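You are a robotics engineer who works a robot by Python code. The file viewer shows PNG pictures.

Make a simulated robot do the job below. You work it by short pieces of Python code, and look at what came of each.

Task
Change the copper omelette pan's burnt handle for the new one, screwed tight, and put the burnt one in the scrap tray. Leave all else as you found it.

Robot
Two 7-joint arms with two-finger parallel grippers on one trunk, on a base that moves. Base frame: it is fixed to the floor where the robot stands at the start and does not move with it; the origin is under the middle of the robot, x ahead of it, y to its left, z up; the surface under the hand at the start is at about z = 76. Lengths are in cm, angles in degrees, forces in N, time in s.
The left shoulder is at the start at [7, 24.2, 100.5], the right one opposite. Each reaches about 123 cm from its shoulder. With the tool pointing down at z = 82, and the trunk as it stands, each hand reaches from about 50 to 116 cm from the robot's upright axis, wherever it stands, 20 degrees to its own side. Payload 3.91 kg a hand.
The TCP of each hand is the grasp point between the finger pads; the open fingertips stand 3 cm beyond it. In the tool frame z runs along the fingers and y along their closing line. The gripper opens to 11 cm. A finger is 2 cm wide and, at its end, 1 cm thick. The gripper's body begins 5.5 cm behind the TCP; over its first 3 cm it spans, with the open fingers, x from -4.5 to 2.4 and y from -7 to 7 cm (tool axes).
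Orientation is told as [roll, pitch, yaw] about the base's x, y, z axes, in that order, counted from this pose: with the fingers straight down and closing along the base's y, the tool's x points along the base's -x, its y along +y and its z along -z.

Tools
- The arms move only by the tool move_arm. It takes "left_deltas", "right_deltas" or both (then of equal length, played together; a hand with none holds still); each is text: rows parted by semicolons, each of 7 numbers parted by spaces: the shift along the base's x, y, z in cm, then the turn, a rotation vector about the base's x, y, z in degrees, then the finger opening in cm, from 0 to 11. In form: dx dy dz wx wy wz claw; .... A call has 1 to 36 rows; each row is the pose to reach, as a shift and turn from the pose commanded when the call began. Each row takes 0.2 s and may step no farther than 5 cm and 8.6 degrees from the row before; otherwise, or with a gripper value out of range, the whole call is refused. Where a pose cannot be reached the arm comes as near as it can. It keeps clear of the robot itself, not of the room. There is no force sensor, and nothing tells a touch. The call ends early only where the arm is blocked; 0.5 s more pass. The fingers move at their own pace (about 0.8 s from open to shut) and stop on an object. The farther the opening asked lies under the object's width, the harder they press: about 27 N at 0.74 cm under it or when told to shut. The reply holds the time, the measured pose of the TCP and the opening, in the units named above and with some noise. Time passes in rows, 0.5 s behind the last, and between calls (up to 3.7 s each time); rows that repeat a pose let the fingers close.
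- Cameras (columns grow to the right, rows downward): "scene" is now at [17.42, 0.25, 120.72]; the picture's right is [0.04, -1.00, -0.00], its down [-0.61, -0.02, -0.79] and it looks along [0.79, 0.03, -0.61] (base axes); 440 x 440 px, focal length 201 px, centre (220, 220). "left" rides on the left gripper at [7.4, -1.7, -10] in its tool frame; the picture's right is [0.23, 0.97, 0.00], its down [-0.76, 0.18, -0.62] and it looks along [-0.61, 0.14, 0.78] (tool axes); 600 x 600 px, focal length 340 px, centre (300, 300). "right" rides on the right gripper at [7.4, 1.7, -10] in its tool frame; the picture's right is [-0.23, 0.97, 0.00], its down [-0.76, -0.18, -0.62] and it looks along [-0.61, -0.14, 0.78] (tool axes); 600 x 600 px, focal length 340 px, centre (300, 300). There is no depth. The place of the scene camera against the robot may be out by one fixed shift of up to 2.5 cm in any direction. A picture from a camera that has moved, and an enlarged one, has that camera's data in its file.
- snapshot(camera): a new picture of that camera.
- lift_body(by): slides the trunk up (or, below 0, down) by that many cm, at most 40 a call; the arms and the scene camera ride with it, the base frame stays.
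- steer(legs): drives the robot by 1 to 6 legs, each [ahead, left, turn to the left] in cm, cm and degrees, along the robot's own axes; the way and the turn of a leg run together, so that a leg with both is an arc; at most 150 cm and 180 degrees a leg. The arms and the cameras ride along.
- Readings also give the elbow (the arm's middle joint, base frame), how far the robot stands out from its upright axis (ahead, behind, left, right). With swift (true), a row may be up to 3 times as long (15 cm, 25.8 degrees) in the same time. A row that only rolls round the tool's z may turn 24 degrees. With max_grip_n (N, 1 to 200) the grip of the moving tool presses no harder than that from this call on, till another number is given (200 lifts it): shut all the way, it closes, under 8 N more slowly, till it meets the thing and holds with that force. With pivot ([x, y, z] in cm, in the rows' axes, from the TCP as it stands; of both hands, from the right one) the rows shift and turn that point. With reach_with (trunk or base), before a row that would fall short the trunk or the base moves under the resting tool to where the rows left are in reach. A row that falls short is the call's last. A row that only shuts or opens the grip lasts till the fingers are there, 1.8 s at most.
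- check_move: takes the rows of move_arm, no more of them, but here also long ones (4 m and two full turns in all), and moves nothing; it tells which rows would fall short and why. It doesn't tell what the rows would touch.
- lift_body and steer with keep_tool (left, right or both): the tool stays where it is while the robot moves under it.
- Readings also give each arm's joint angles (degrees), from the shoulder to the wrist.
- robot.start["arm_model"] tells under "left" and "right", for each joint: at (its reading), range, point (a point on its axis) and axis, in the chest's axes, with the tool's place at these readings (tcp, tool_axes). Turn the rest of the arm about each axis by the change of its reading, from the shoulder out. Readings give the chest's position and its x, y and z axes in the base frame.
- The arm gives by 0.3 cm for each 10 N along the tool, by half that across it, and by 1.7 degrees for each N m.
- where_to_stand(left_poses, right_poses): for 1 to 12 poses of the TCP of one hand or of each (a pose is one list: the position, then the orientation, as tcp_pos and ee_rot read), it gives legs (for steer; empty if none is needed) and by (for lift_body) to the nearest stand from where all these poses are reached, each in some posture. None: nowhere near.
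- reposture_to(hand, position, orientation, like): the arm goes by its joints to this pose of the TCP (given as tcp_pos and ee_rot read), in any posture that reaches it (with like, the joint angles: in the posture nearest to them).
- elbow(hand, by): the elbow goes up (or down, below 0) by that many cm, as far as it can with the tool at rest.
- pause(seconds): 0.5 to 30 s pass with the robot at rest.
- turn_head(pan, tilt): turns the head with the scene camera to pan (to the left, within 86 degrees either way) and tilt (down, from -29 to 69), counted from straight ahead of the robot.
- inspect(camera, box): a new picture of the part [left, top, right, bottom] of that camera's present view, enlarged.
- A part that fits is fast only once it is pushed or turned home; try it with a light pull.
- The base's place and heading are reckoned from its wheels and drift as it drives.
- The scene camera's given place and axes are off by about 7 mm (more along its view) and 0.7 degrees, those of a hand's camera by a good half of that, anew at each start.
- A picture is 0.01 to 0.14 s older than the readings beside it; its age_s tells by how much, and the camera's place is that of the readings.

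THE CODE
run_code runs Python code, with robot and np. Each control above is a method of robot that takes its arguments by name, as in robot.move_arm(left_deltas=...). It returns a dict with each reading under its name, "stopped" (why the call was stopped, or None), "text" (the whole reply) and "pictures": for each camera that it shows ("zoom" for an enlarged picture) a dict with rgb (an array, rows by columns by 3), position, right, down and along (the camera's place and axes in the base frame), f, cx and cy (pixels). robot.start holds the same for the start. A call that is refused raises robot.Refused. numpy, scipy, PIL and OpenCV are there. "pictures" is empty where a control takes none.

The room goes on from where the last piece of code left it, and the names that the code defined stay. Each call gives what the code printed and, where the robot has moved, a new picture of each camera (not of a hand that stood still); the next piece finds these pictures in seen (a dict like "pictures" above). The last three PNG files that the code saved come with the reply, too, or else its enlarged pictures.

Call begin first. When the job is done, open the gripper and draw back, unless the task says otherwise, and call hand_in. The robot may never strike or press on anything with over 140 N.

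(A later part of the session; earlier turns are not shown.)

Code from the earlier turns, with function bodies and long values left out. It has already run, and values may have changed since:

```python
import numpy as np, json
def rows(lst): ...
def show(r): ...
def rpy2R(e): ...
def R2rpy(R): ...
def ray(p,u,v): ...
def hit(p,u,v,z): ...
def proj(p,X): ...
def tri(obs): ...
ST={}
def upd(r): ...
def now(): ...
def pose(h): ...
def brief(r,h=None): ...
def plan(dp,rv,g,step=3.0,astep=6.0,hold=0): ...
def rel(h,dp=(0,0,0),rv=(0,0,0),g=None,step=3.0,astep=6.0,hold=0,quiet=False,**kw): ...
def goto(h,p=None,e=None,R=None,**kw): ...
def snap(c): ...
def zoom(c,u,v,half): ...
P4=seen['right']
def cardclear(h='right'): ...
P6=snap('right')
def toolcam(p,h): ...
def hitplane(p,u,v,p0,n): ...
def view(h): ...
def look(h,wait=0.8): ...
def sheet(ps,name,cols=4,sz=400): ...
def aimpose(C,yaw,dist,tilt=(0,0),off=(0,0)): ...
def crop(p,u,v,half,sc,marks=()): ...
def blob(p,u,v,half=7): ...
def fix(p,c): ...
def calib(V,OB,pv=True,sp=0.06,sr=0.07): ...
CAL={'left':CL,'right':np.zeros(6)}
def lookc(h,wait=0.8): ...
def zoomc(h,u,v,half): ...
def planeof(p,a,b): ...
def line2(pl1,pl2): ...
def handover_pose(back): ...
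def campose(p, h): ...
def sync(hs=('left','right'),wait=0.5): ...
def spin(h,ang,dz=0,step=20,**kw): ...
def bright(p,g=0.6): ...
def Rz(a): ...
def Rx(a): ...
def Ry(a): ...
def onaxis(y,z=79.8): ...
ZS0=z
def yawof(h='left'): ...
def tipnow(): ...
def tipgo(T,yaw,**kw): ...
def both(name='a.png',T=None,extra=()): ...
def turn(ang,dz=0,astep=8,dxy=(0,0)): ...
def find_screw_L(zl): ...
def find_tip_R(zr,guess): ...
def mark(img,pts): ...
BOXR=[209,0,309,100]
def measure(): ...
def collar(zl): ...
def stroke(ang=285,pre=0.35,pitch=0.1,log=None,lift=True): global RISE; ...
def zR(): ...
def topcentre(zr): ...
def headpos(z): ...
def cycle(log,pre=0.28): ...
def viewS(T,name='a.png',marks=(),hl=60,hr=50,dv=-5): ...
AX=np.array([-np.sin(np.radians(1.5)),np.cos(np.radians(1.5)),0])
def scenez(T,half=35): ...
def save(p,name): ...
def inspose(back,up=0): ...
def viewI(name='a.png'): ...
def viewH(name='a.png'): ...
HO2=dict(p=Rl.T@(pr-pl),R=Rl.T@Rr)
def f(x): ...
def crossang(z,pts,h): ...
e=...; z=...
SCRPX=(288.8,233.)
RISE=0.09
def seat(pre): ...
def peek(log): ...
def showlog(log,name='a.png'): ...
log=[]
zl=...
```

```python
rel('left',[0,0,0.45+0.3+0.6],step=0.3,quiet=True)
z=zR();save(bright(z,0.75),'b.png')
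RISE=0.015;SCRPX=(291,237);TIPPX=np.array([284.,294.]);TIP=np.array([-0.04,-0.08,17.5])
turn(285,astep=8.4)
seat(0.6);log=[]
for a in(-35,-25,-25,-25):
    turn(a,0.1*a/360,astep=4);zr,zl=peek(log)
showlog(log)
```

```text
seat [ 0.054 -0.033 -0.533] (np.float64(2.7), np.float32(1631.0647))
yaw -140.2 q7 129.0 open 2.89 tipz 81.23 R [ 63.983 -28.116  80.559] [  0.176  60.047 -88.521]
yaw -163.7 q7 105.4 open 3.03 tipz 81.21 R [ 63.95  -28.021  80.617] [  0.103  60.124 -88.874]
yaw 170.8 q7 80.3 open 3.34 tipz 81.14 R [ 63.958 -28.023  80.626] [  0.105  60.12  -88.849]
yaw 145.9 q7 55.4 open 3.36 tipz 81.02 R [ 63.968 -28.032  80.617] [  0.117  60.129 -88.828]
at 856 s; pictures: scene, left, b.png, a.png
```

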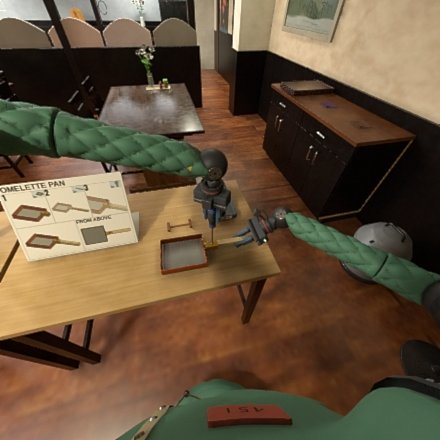

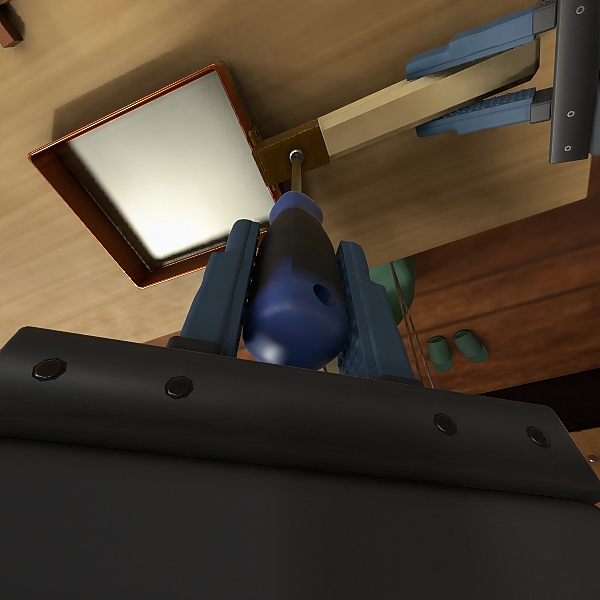

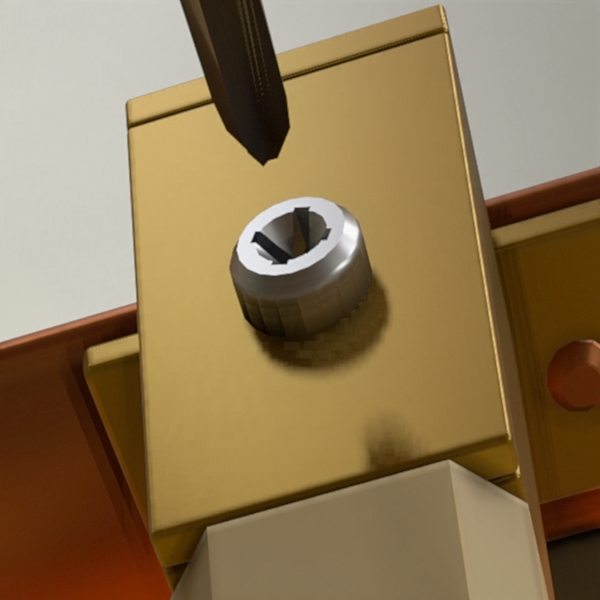

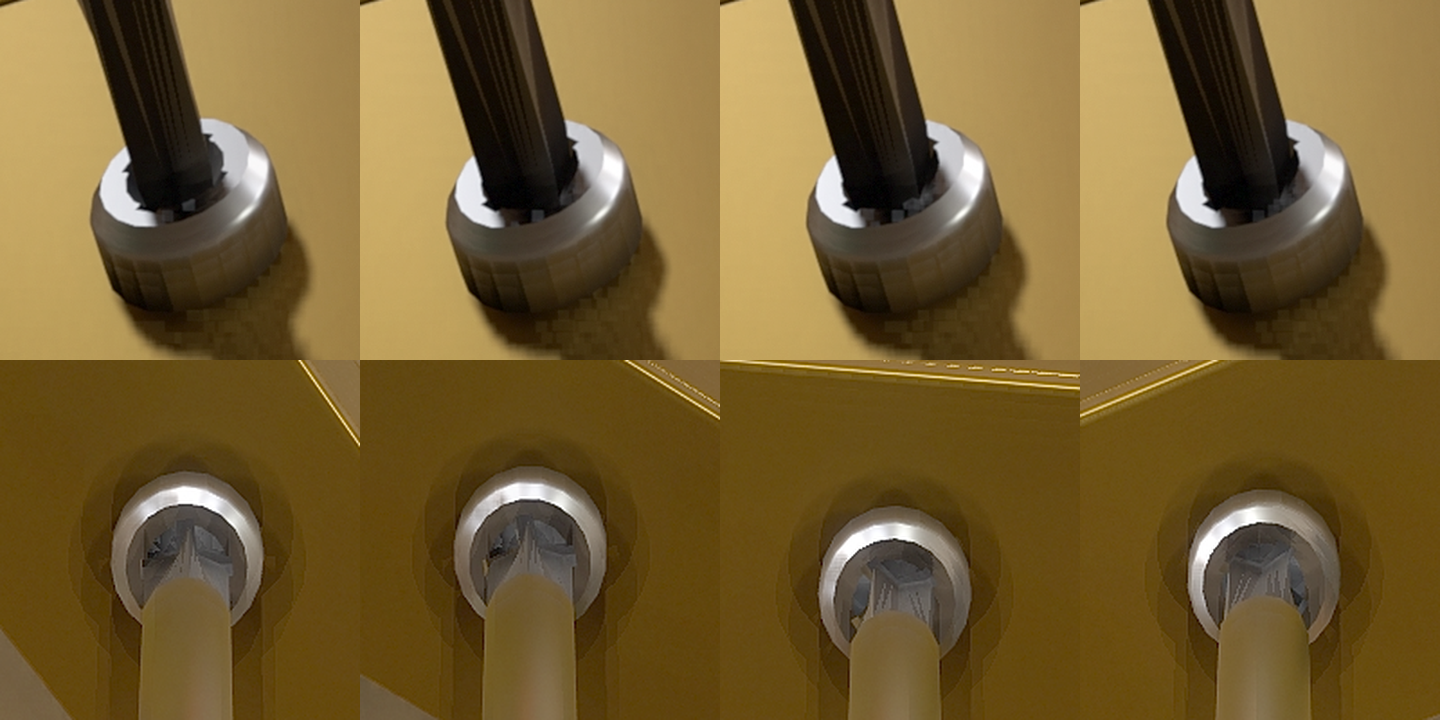

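```python
log=[]
for a in(-18,-17):
    turn(a,0,astep=3);zr,zl=peek(log)
showlog(log)
```

```text
yaw 126.9 q7 36.9 open 3.23 tipz 80.93 R [ 63.977 -28.031  80.618] [  0.119  60.137 -88.809]
yaw 111.2 q7 21.2 open 3.3 tipz 80.97 R [ 63.971 -28.024  80.61 ] [  0.106  60.16  -88.879]
at 860 s; pictures: scene, left, a.png
```

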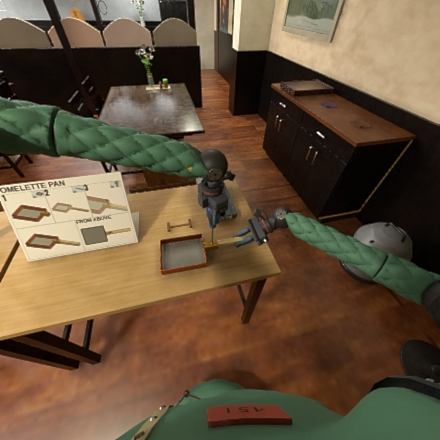

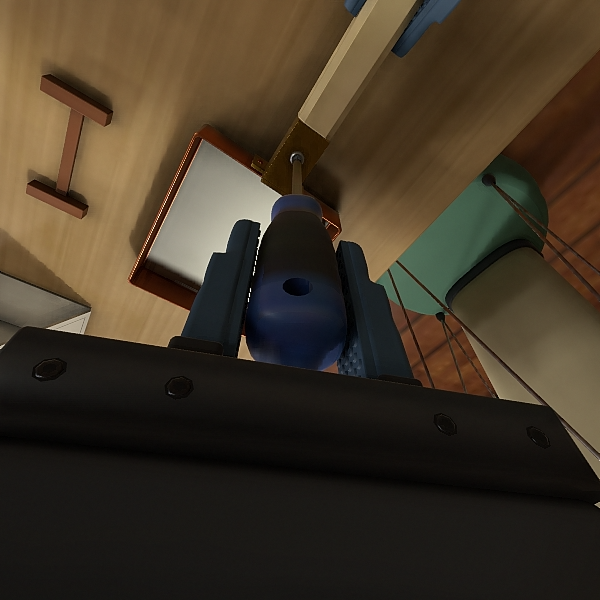

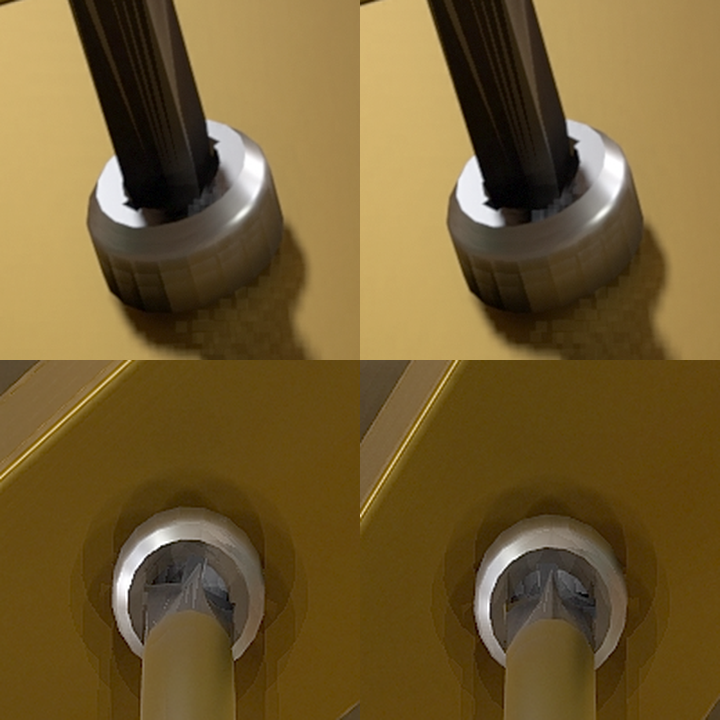

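```python
r=rel('left',[0,0,2.0],step=0.3)
r=rel('left',[0,0,4.0],step=1,quiet=True)
z1=zR()
sheet([bright(z1,0.75),bright(ZS0,0.75)],'a.png',2,600)
```

```text
left [63.87, -16.02, 99.6] [-0.5, -0.1, 110.2] open 3.3 q [96.4, 17.0, -109.9, 107.9, -90.7, 71.1, 20.2] elb [58.7, 31.58, 135.35]
  t 861.5 {'stopped': None, "left joints allow a turn about the tool's z of": [190.0, -150.0]}
at 864 s; pictures: scene, left, a.png
```

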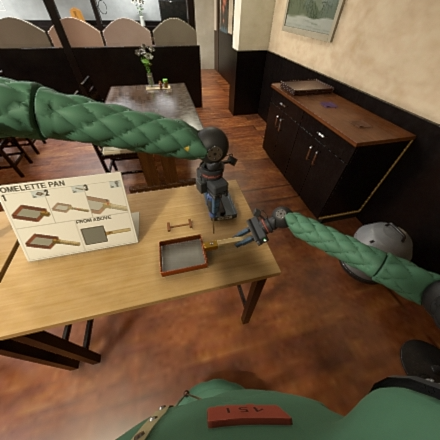

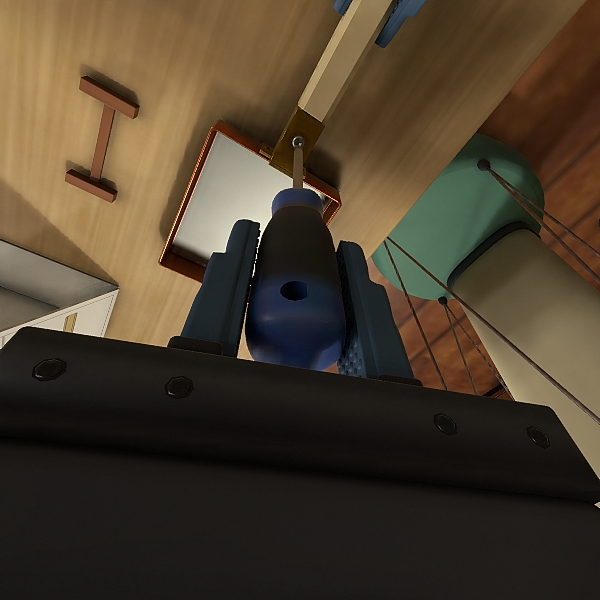

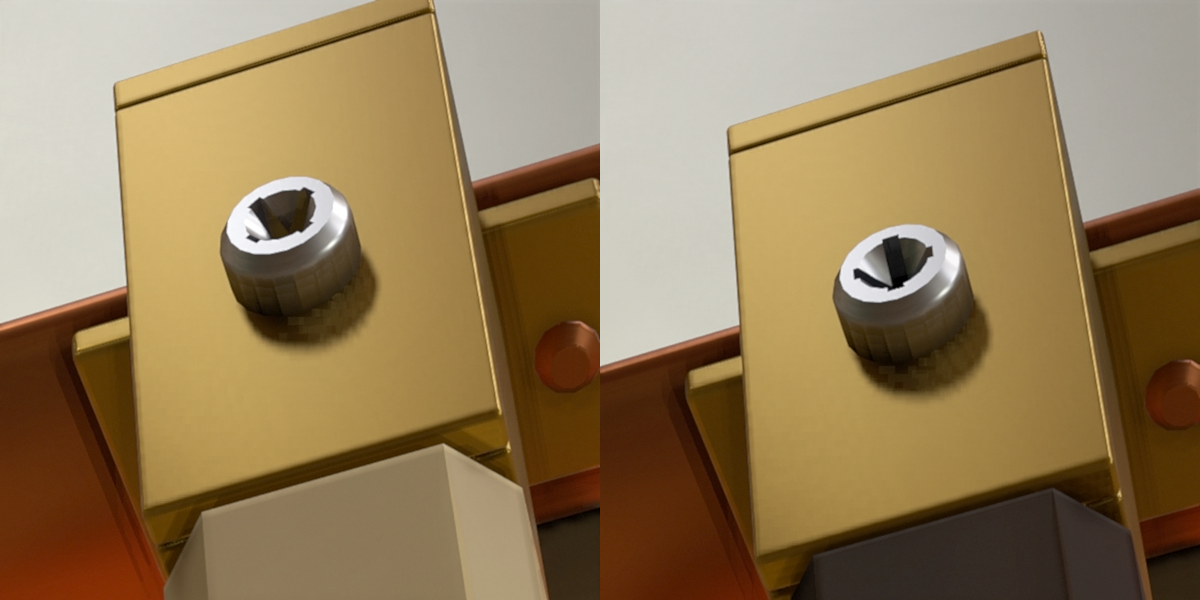

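```python
r=rel('left',[0,8,14],quiet=True)
s0=scenez([63.5,-14,80],40)
r=rel('right',-AX*1.0,step=0.2,quiet=True)
z2=zR();s1=scenez([63.5,-14,80],40)
r=rel('right',AX*0.75,step=0.2,quiet=True)
sheet([bright(z2,0.75),s0,s1],'a.png',3,600)
```

```text
at 869 s; pictures: scene, right, left, a.png
```

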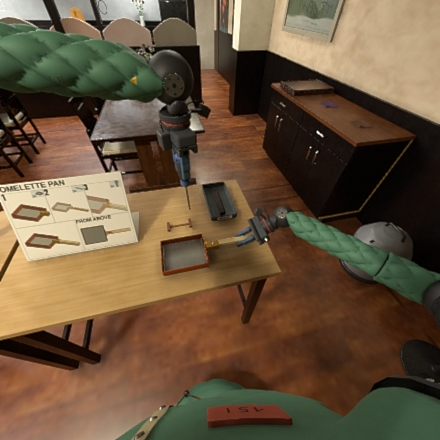

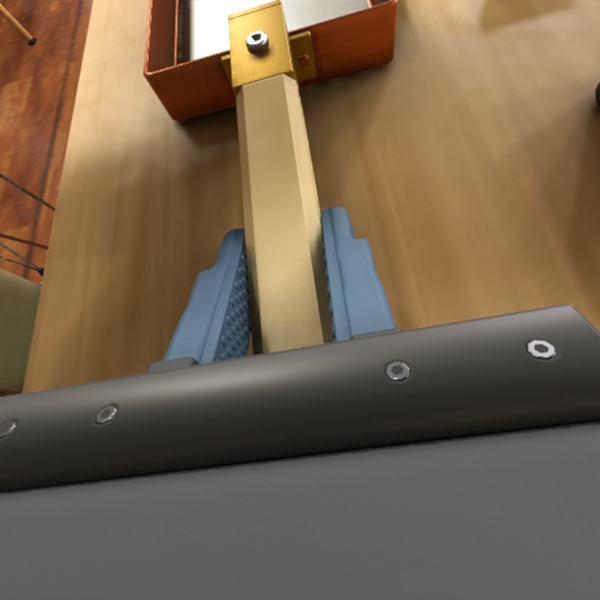

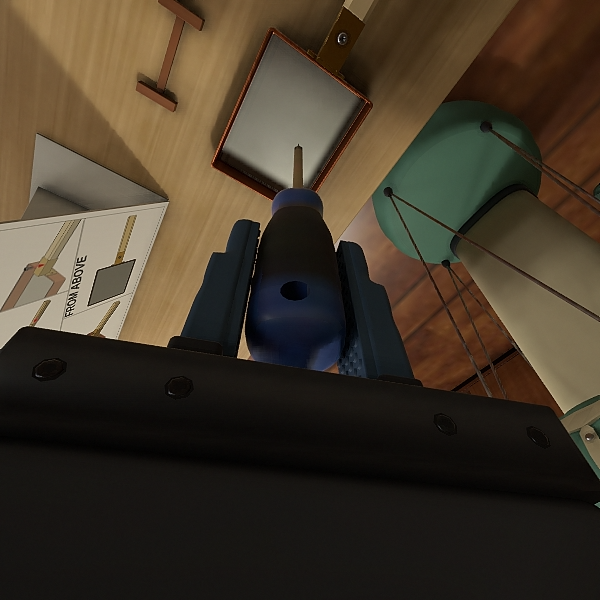

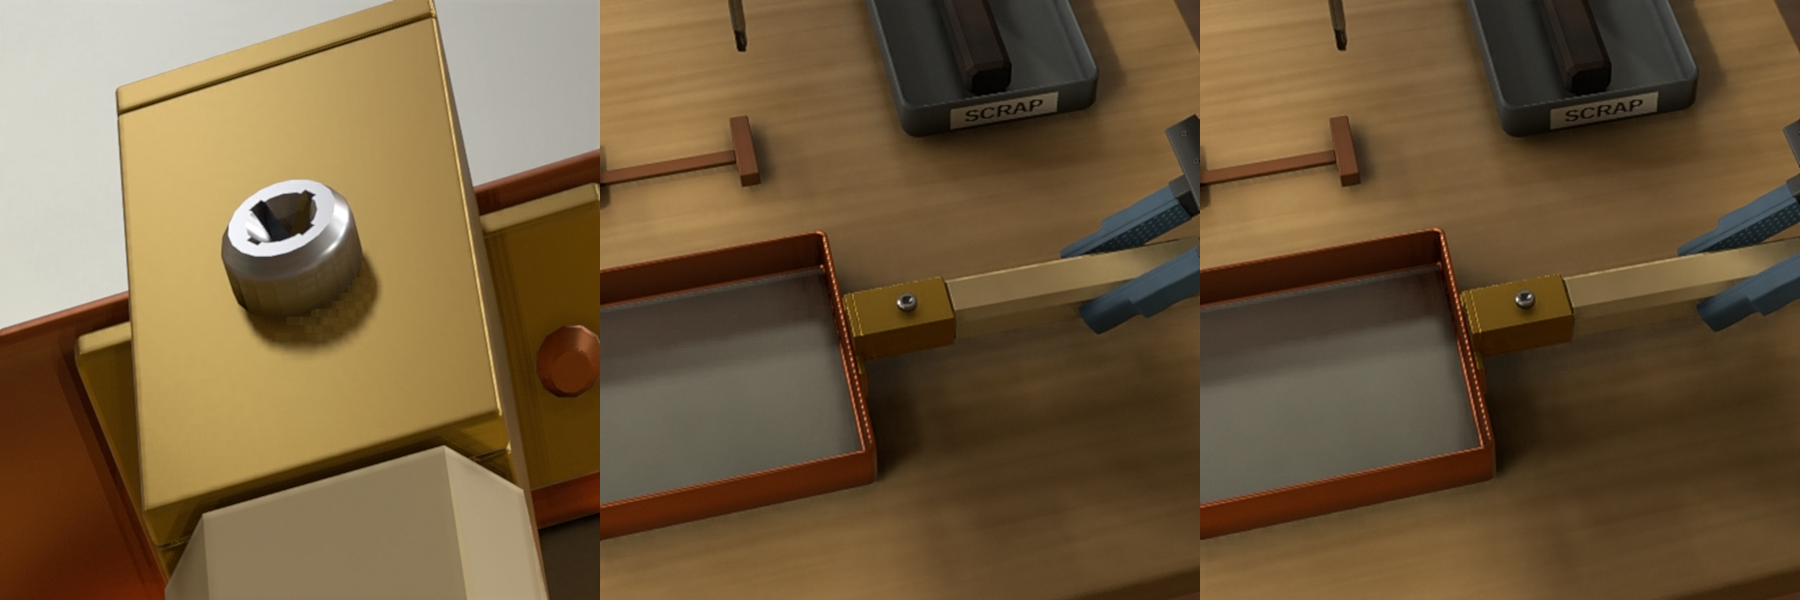

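```python
r=rel('right',g=3.6,hold=3,quiet=True)
r=rel('right',g=7,hold=2,quiet=True)
r=rel('right',[0,-2,10],step=1.5,quiet=True)
r=goto('right',[60,-36,116],quiet=True)
r=rel('right',rv=[-60,0,0],quiet=True)
r=rel('right',rv=[0,0,178.5],astep=20,quiet=True)
r=rel('left',rv=[0,0,130],astep=15,quiet=True)
r=rel('left',np.array([62,-3,121])-pose('left')[0],[-40,0,0])
sync();pl,Rl=pose('left');Sf=Rl@Rz(-90)
print(HO2)
RT=Sf@HO2['R'];pT=pl+Sf@np.array([0,-1.7,4.45]);print(pT,RT[:,2],R2rpy(RT))
r=goto('right',pT-RT[:,2]*11,R=RT)
```

```text
left [61.71, -2.96, 121.07] [22.6, -33.8, -127.5] open 3.33 q [105.9, 47.4, -102.3, 123.8, -67.6, 45.6, 127.7] elb [44.11, 56.04, 140.9]
  t 886.0 {'stopped': None, "left joints allow a turn about the tool's z of": [300.0, -100.0]}
{'p': array([-0.041, -2.213,  4.76 ]), 'R': array([[-0.059,  0.998, -0.   ],
       [-0.068, -0.004,  0.998],
       [ 0.996,  0.058,  0.068]])}
[ 60.832  -6.904 118.679] [ 0.505  0.613 -0.608] [-30.764 -45.001  90.624]
right [55.39, -13.24, 125.37] [-30.4, -44.9, 90.4] open 7.02 q [62.5, 51.4, -49.5, 144.2, 63.9, -70.9, 8.6] elb [39.23, -70.08, 116.51]
  t 889.6 {'stopped': None, "right joints allow a turn about the tool's z of": [190.0, -190.0]}
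at 890 s; pictures: scene, right, left
```

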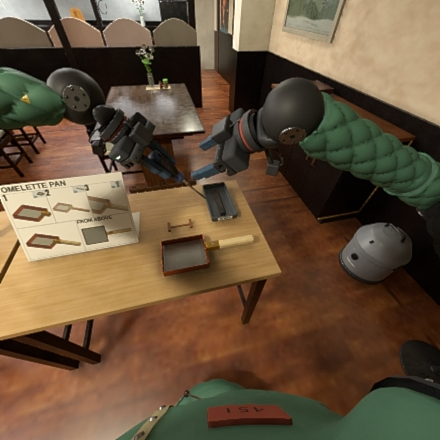

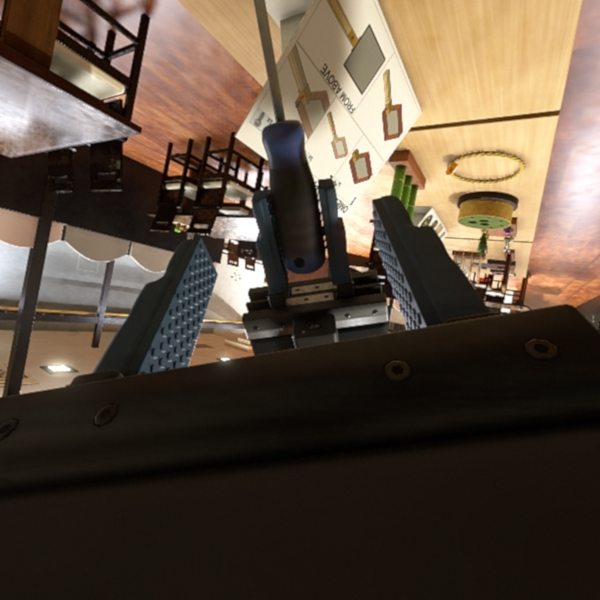

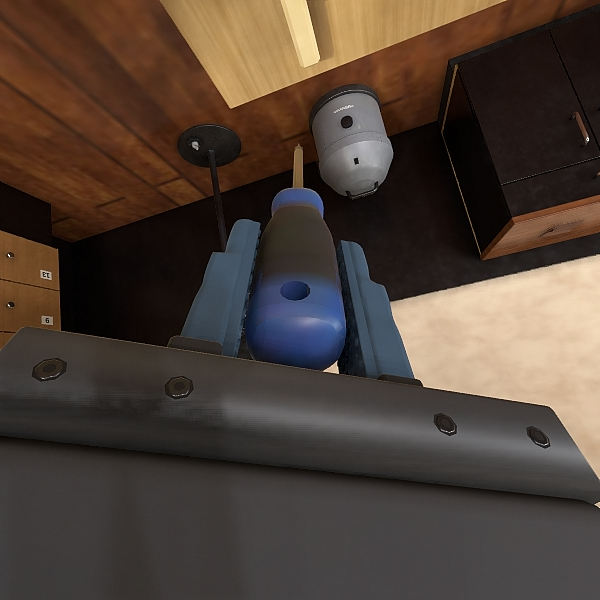

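```python
sync();pl,Rl=pose('left');Sf=Rl@Rz(-90)
xr=np.array([-0.02,-0.07,1]);xr/=np.linalg.norm(xr);zr_=np.array([0,1,0.07]);zr_-=xr*(zr_@xr);zr_/=np.linalg.norm(zr_)
RT=Sf@np.c_[xr,np.cross(zr_,xr),zr_];pT=pl+Sf@np.array([0,-1.7,4.7])
r=goto('right',pT-RT[:,2]*5,R=RT,step=1.5,quiet=True)
sync();r=goto('right',pT,R=RT,step=0.8)
s=sync();save(s['left'],'a.png');save(scenez(pT,30),'b.png')
```

```text
right [61.21, -6.75, 118.44] [-28.5, -46.2, 87.9] open 7.02 q [58.2, 42.6, -56.1, 136.6, 52.4, -69.2, 8.7] elb [42.8, -64.05, 110.7]
  t 894.0 {'stopped': None, "right joints allow a turn about the tool's z of": [210.0, -270.0]}
at 895 s; pictures: scene, right, a.png, b.png
```

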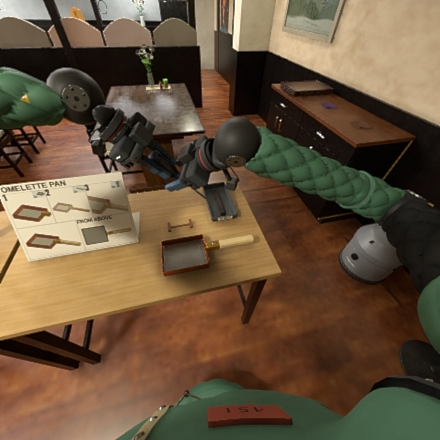

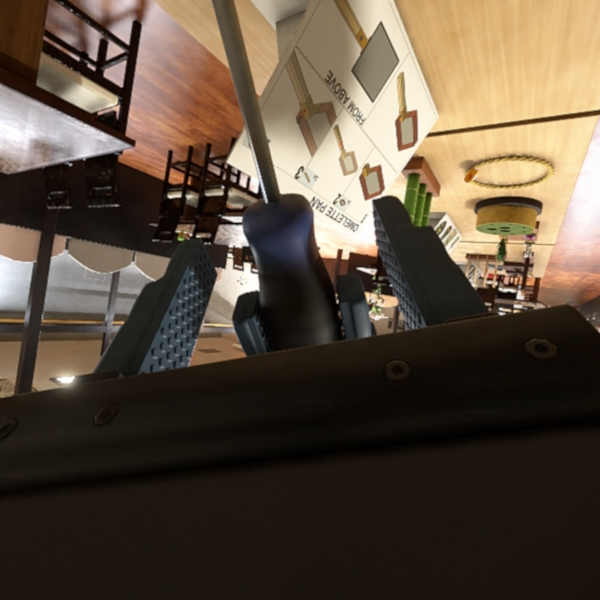

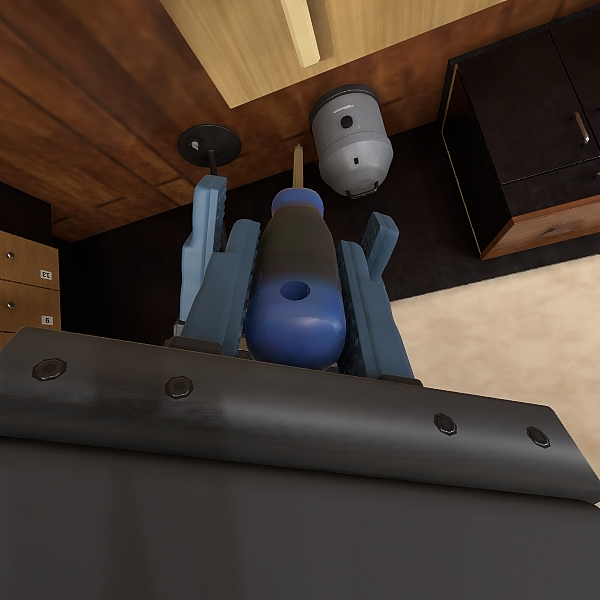

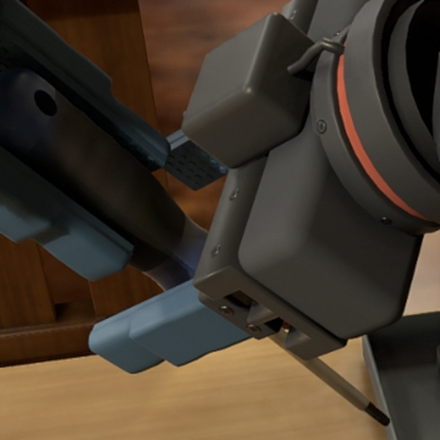

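```python
r=rel('right',-RT[:,0]*0.33-RT[:,1]*0.1,step=0.2,quiet=True)
r=rel('right',g=4.2,hold=2,quiet=True)
r=rel('right',g=0,hold=3)
s=sync();save(s['left'],'a.png');save(scenez(pT,30),'b.png')
```

```text
right [61.14, -6.7, 118.6] [-28.1, -46.0, 87.6] open 2.89 q [58.5, 42.3, -56.0, 136.4, 52.8, -69.5, 8.8] elb [43.11, -64.19, 111.28]
  t 897.8 {'stopped': None, "right joints allow a turn about the tool's z of": [210.0, -270.0]}
at 898 s; pictures: scene, right, a.png, b.png
```

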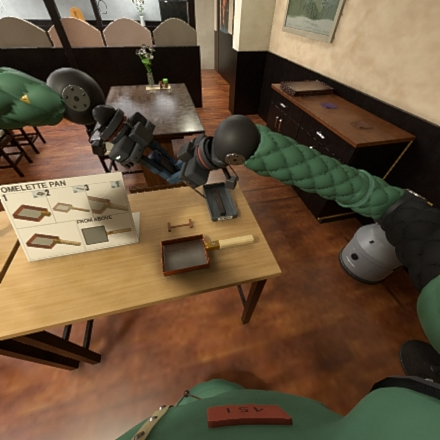

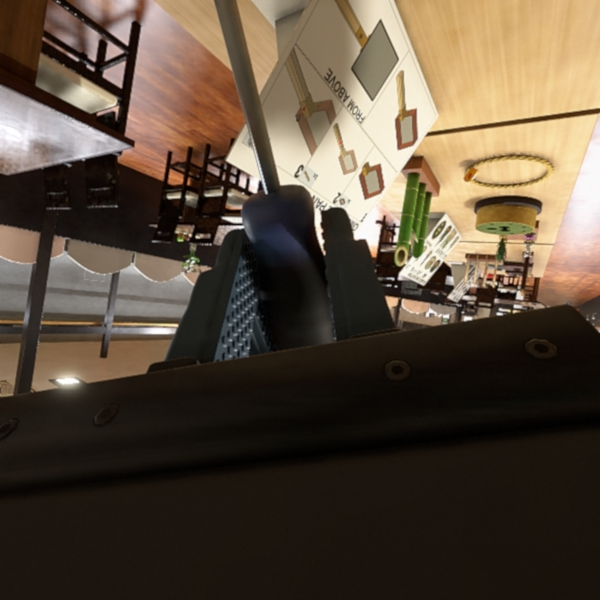

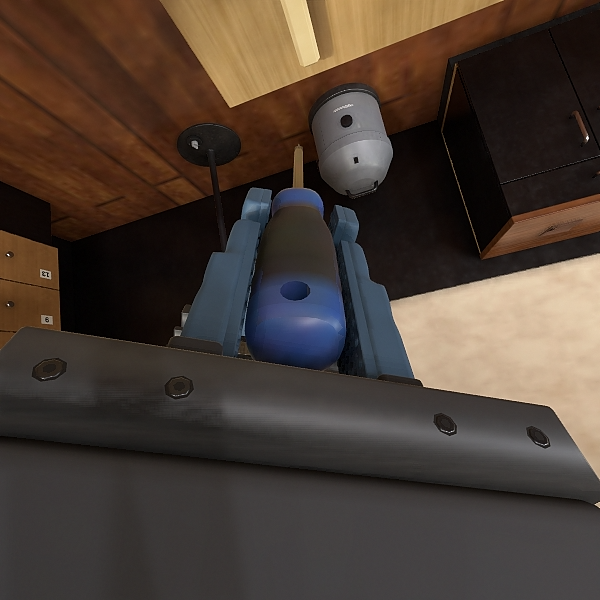

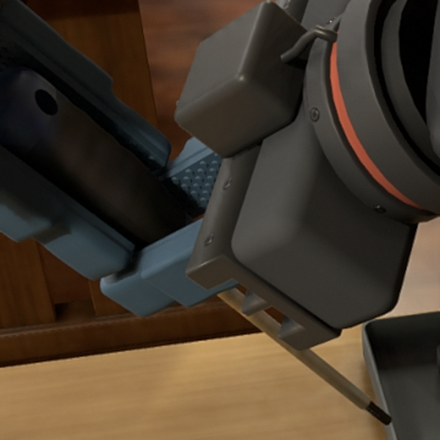

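```python
r=rel('left',g=4.2,hold=2,quiet=True)
r=rel('left',g=7,hold=2,quiet=True)
r=rel('left',-Rl[:,2]*11,step=1.5,quiet=True)
r=rel('left',[0,10,0],[40,0,0],quiet=True)
r=rel('left',rv=[0,0,-240],astep=20,quiet=True)
r=goto('left',[64,22,123],[0,0,0],g=11,quiet=True)
r=goto('right',[68,-18,118],[0,0,90],step=2.5,astep=5)
r=upd(robot.lift_body(by=20));brief(r);print(r['chest position'],r['trunk travel left (down, up)'])
r=upd(robot.turn_head(pan=0,tilt=48))
```

```text
right [67.93, -18.06, 117.95] [-0.3, -0.5, 89.8] open 2.89 q [81.1, 42.3, -72.0, 115.6, 88.6, -103.0, -17.7] elb [48.28, -63.22, 125.99]
  t 912.9 {'stopped': None, "right joints allow a turn about the tool's z of": [190.0, -150.0]}
left [63.96, 22.08, 141.39] [-0.1, -0.1, 0.2] open 10.99 q [102.0, 60.1, -90.1, 121.4, -80.1, 95.3, -118.1] elb [35.87, 63.91, 155.43]
right [68.03, -18.0, 136.21] [-0.3, -0.5, 89.8] open 2.89 q [82.0, 42.4, -72.6, 115.7, 89.3, -102.7, -17.5] elb [48.08, -63.66, 144.66]
  t 915.8 {'stopped': None, 'right hand out of reach, approached as far as the arm can': 'row 1'}
[0.63, -5.19, 149.23] [-94.0, 0.0]
at 917 s; pictures: scene, right, left
```

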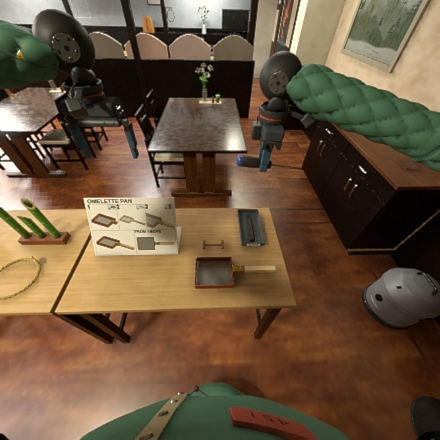

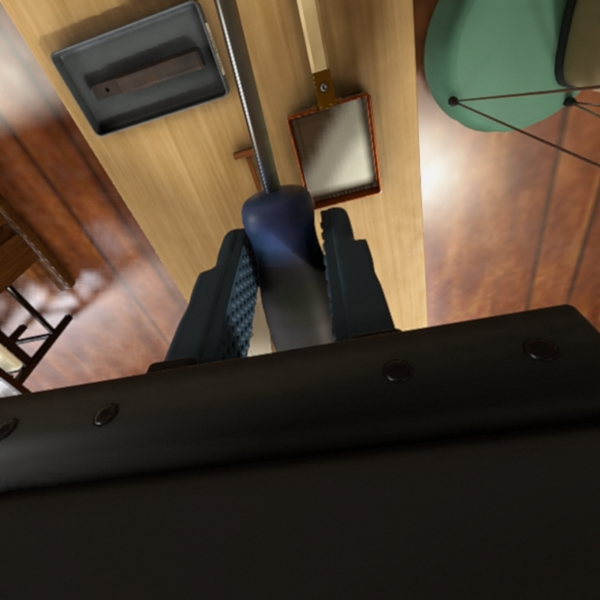

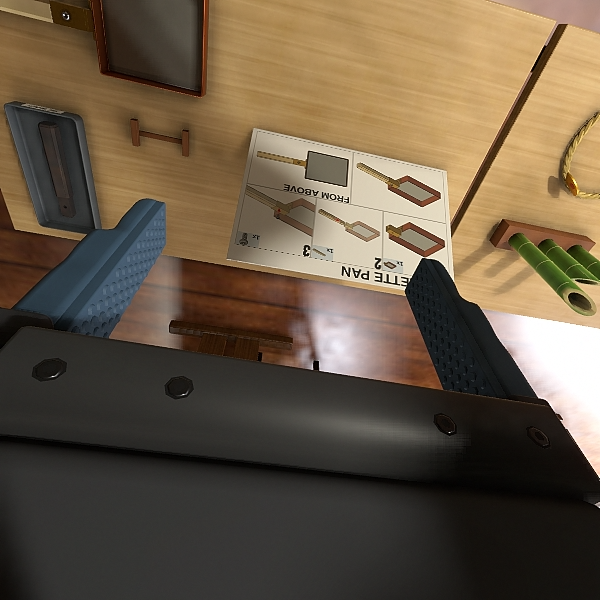

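```python
bx,by,bh=ST['robot x, y, heading'];print(bx,by,bh)
r=upd(robot.steer(legs=[[0,41.6-by,0],[13.5-bx,0,0]]));print(r['robot x, y, heading'],r['stopped'])
r=goto('right',[100,37,124],[0,0,90],step=2.5)
r=upd(robot.steer(legs=[[0,0,30]],keep_tool='right'));print(r['robot x, y, heading'],r['stopped'])
r=upd(robot.turn_head(pan=-30,tilt=45))
r=upd(robot.elbow(hand='right',by=20))
r=goto('right',[99.8,36.6,122.2],[0,0,90])
v=sync(['right'])['right'];sheet([P4,v],'a.png',2,600)
```

```text
-0.63 -5.54 -0.2
[13.5, 41.33, 0.8] None
right [100.12, 37.12, 123.91] [0.1, 0.1, 90.0] open 2.89 q [78.1, 27.3, -78.2, 87.1, 78.7, -95.3, -31.1] elb [69.65, -4.0, 139.95]
  t 924.9 {'stopped': None, "right joints allow a turn about the tool's z of": [210.0, -140.0]}
[13.43, 40.84, 31.2] None
right [99.56, 36.85, 122.28] [0.1, 0.0, 89.9] open 2.88 q [122.3, 63.5, -139.7, 106.6, 97.9, -66.7, -23.5] elb [76.57, -4.41, 161.13]
  t 935.4 {'stopped': None, "right joints allow a turn about the tool's z of": [190.0, -140.0]}
at 936 s; pictures: scene, right, left, a.png
```

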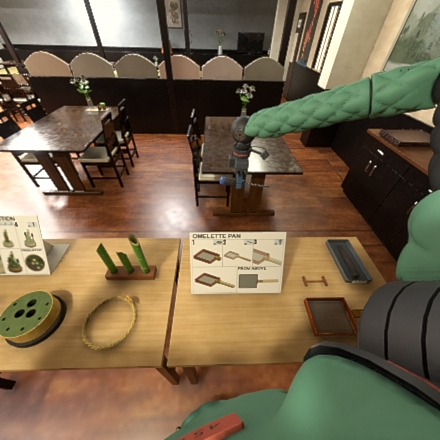

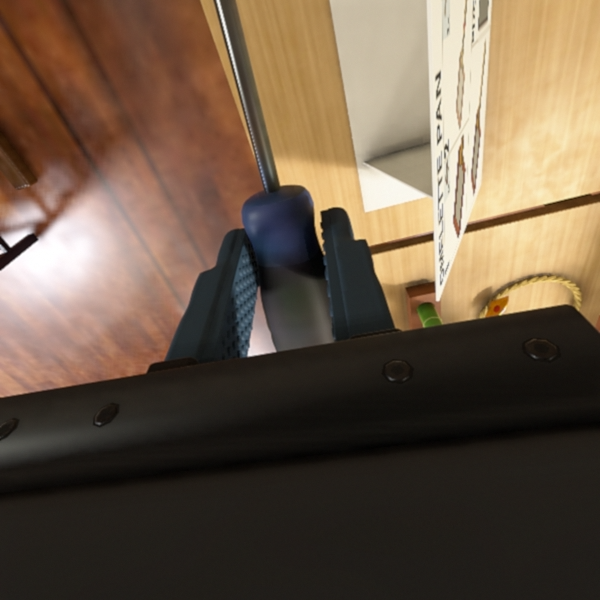

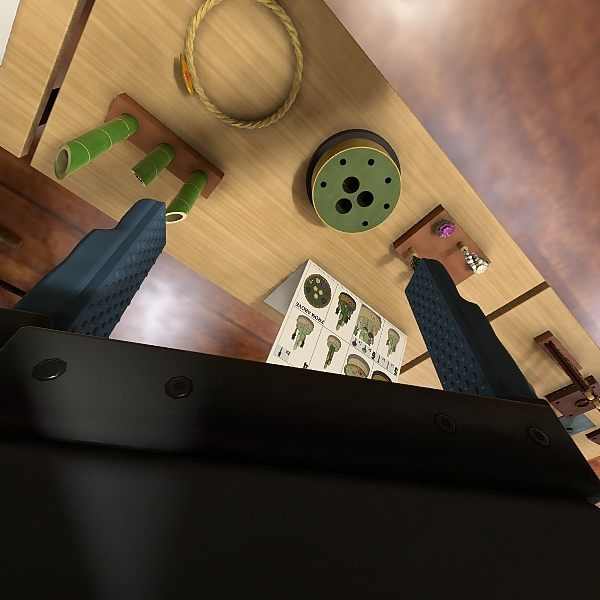

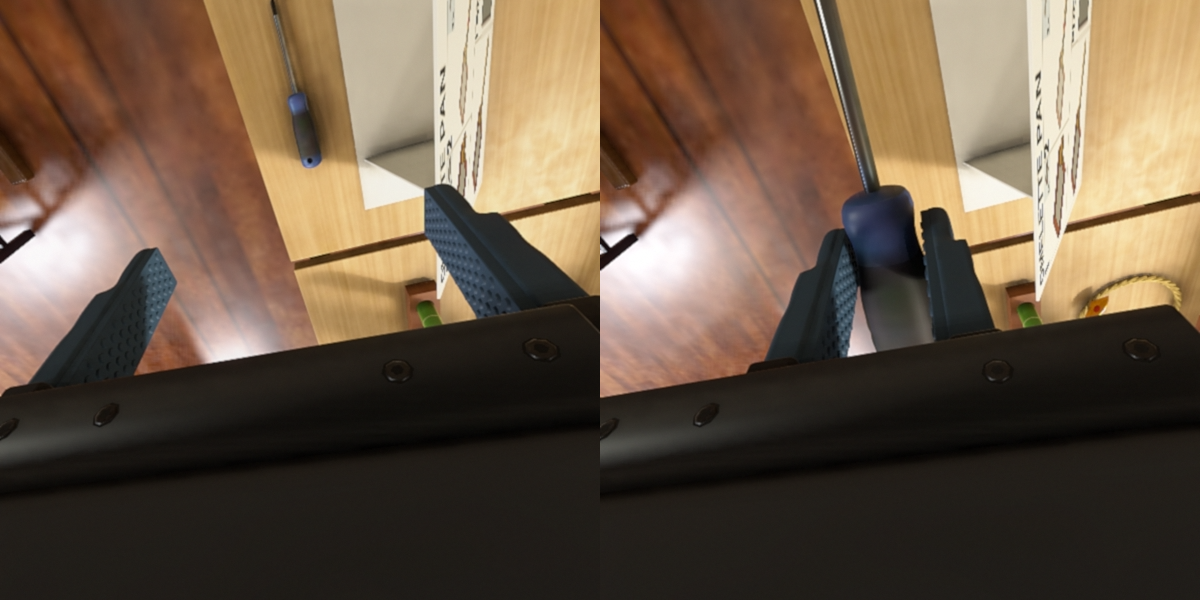

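```python
P4c=fix(P4,CAL['right'])
o1=hit(v,365,212,76)-hit(P4c,365,209,76);o2=hit(v,330,0,76)-hit(P4c,333,0,76);print(o1,o2)
OFF=np.array([(o1[0]+o2[0])/2,o1[1],0])
PP=np.array([100.2,39.2,79.4])+OFF;print(PP)
r=goto('right',[PP[0],38,106],[0,0,90],step=2.5,quiet=True);print(cardclear())
r=goto('right',[PP[0],PP[1],92],[0,0,90],step=2,quiet=True);print(cardclear())
r=goto('right',[PP[0],PP[1],83.5],[0,0,90],step=1.5);print(cardclear())
```

```text
[-0.464  0.41   0.   ] [-0.077 -0.196  0.   ]
[99.929 39.61  79.4  ]
25.709596908575623
14.692830372555074
right [99.97, 39.37, 83.53] [-0.2, 0.1, 89.9] open 2.88 q [76.0, 50.9, -123.1, 83.2, 83.5, -45.1, -21.1] elb [82.41, 7.22, 138.52]
  t 941.7 {'stopped': None, "right joints allow a turn about the tool's z of": [190.0, -150.0]}
10.483261319216076
at 942 s; pictures: scene, right
```

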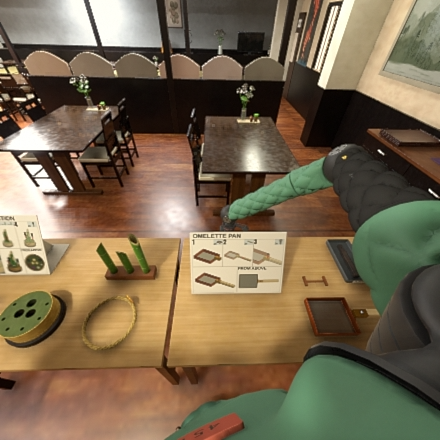

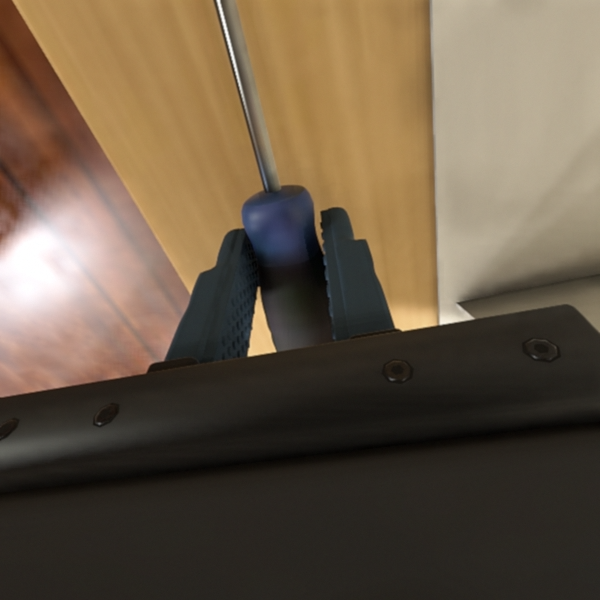

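```python
sync(['right']);r=goto('right',[PP[0]+0.15,PP[1]-0.1,79.7],[0,0,90],step=0.7,quiet=True)
sync(['right']);print(pose('right')[0],cardclear())
for i in range(3):
    r=rel('right',[0,0,-0.2],quiet=True);sync(['right']);print(pose('right')[0],R2rpy(pose('right')[1]))
    if pose('right')[0][2]<79.25: break
save(snap('right'),'a.png')
r=rel('right',g=3.6,hold=3,quiet=True)
r=rel('right',g=6.5,hold=2,quiet=True)
save(snap('right'),'b.png')
r=rel('right',[0,0,13],step=1.5)
v=sync(['right'])['right'];sheet([P6,v],'c.png',2,600)
```

```text
[100.04   39.541  79.548] 8.858822476754973
[100.14   39.496  79.326] [ 0.042 -0.215 89.941]
[100.042  39.537  79.098] [-0.124 -0.343 89.917]
right [100.16, 39.58, 91.85] [0.1, -0.3, 89.9] open 6.48 q [82.7, 55.2, -122.9, 90.1, 84.3, -50.6, -20.8] elb [82.38, 4.18, 143.11]
  t 951.1 {'stopped': None, "right joints allow a turn about the tool's z of": [190.0, -150.0]}
at 952 s; pictures: scene, right, a.png, b.png, c.png
```

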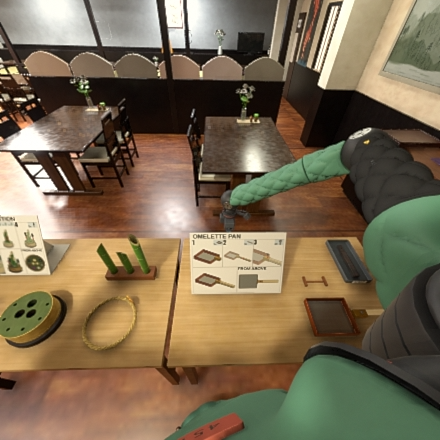

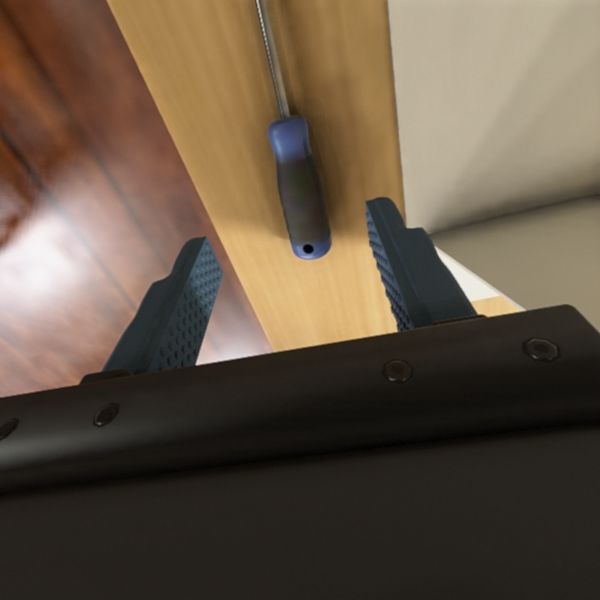

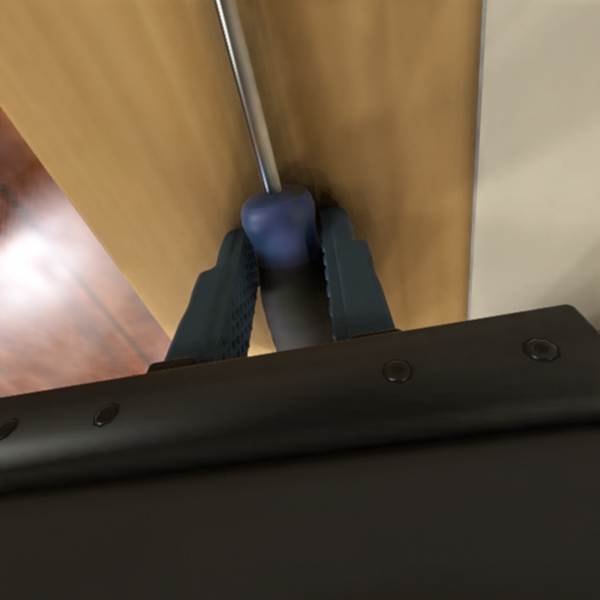

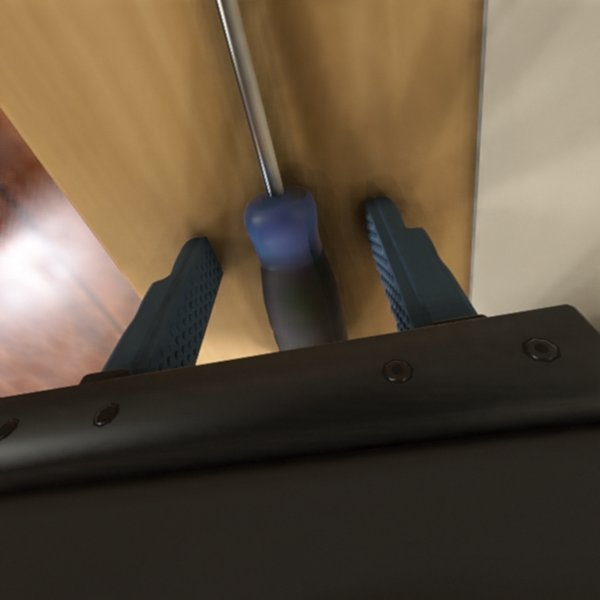

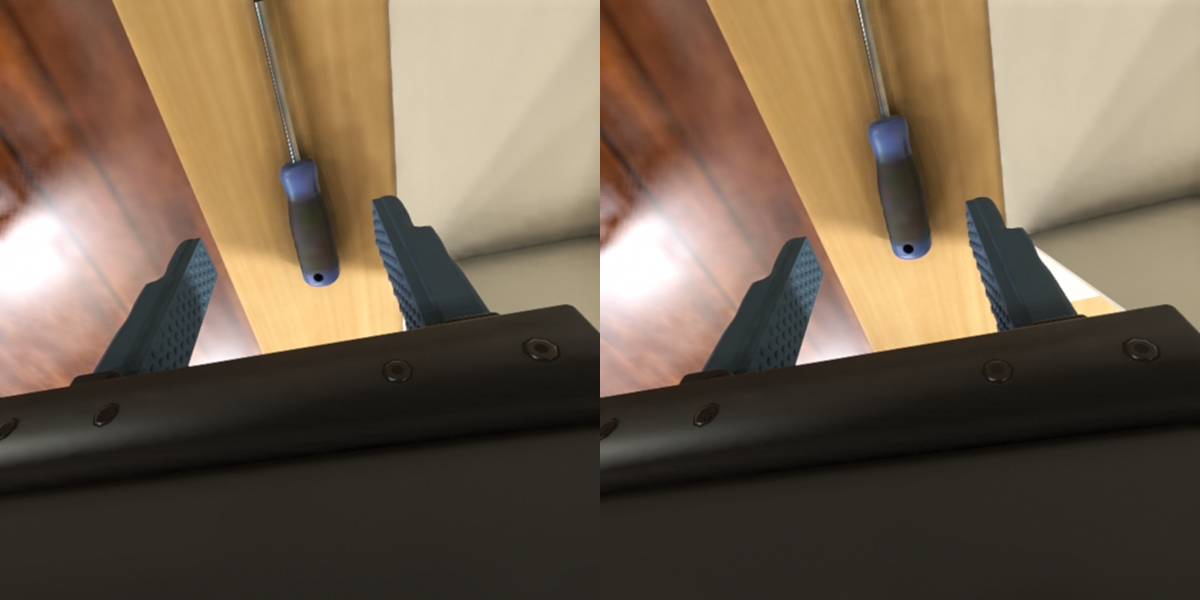

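```python
P6c=fix(P6,CAL['right']);print('screwdriver shift',hit(v,308,249,79.2)-hit(P6c,318.5,277,79.2)-OFF)
r=goto('right',[100,37,124],[0,0,90],g=11,step=2.5,quiet=True)
vv=snap('right')
r=upd(robot.steer(legs=[[0,0,-ST['robot x, y, heading'][2]]],keep_tool='right'));print(r['robot x, y, heading'],r['stopped'])
r=goto('right',[78,8,130],[0,0,90],quiet=True)
bx,by,bh=ST['robot x, y, heading']
r=upd(robot.steer(legs=[[-bx,0,0],[0,-by,0]]));print(r['robot x, y, heading'],r['stopped'])
r=goto('right',[64,-36,132],[0,0,0],quiet=True)
r=upd(robot.lift_body(by=-18));brief(r)
r=upd(robot.turn_head(pan=0,tilt=45))
zA=zoom('scene',255,245,75);zB=scenez([63.6,-20,80],37)
sheet([vv,zA,zB],'a.png',3,600)
```

```text
screwdriver shift [ 1.024 -0.146  0.   ]
[13.61, 40.88, 0.3] None
[0.46, 0.56, 0.4] None
left [64.52, 27.97, 123.53] [0.1, -0.2, 0.6] open 10.99 q [102.1, 60.0, -90.4, 121.2, -80.2, 95.0, -118.2] elb [36.18, 69.77, 137.58]
right [63.89, -36.03, 113.93] [0.3, 0.1, 0.0] open 10.98 q [113.9, 68.4, -115.4, 122.1, 95.6, -82.6, 51.9] elb [29.38, -72.7, 139.35]
  t 973.7 {'stopped': None}
at 975 s; pictures: scene, right, left, a.png
```

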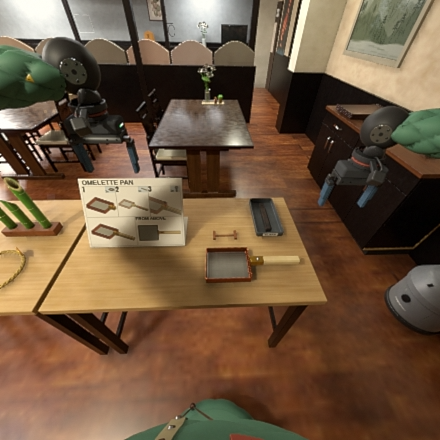

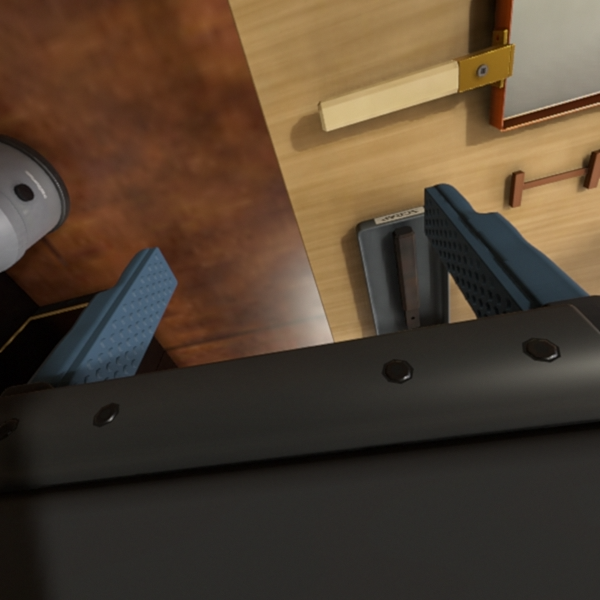

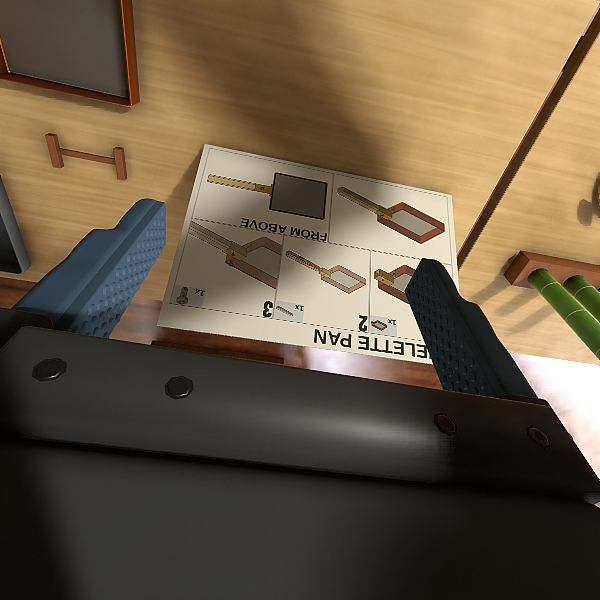

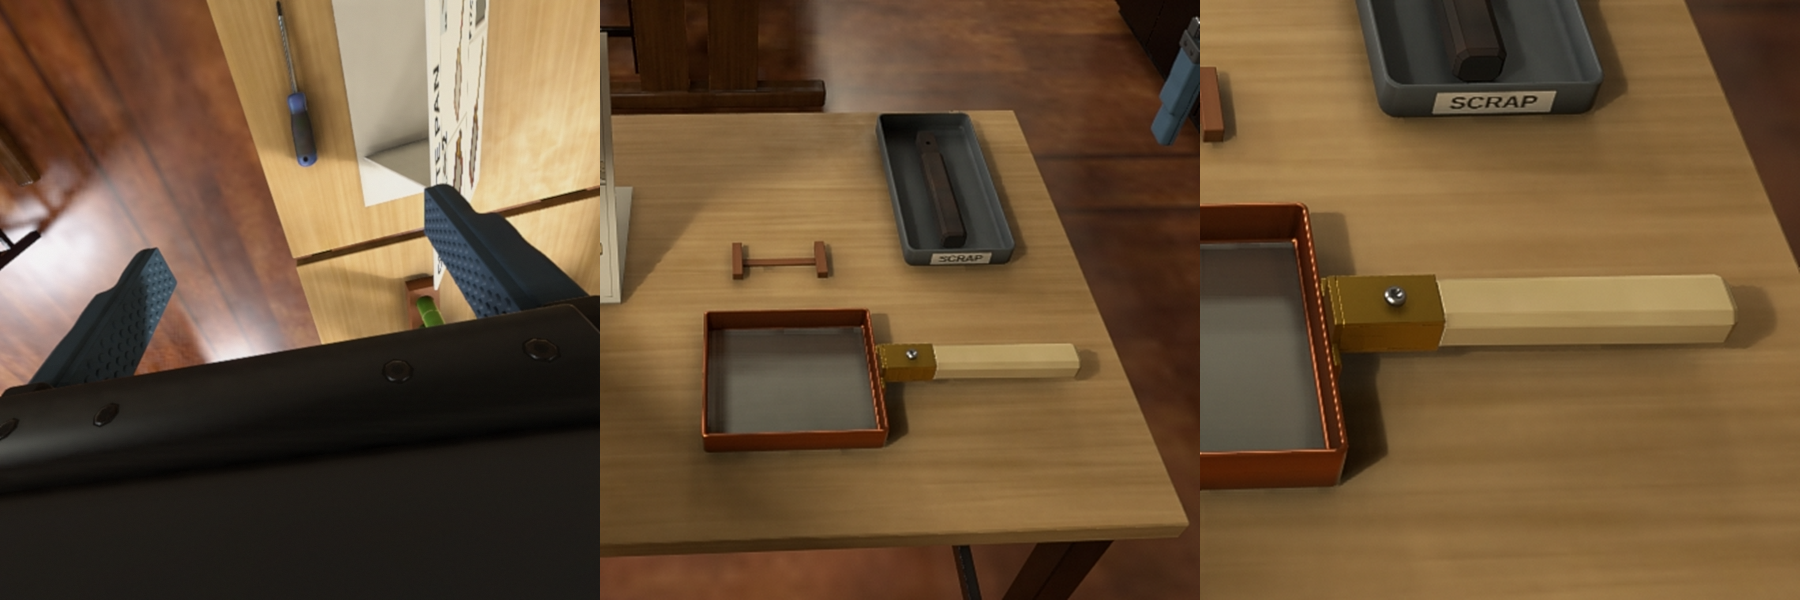

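Request:
hand_in()

```text
Handed in.
```

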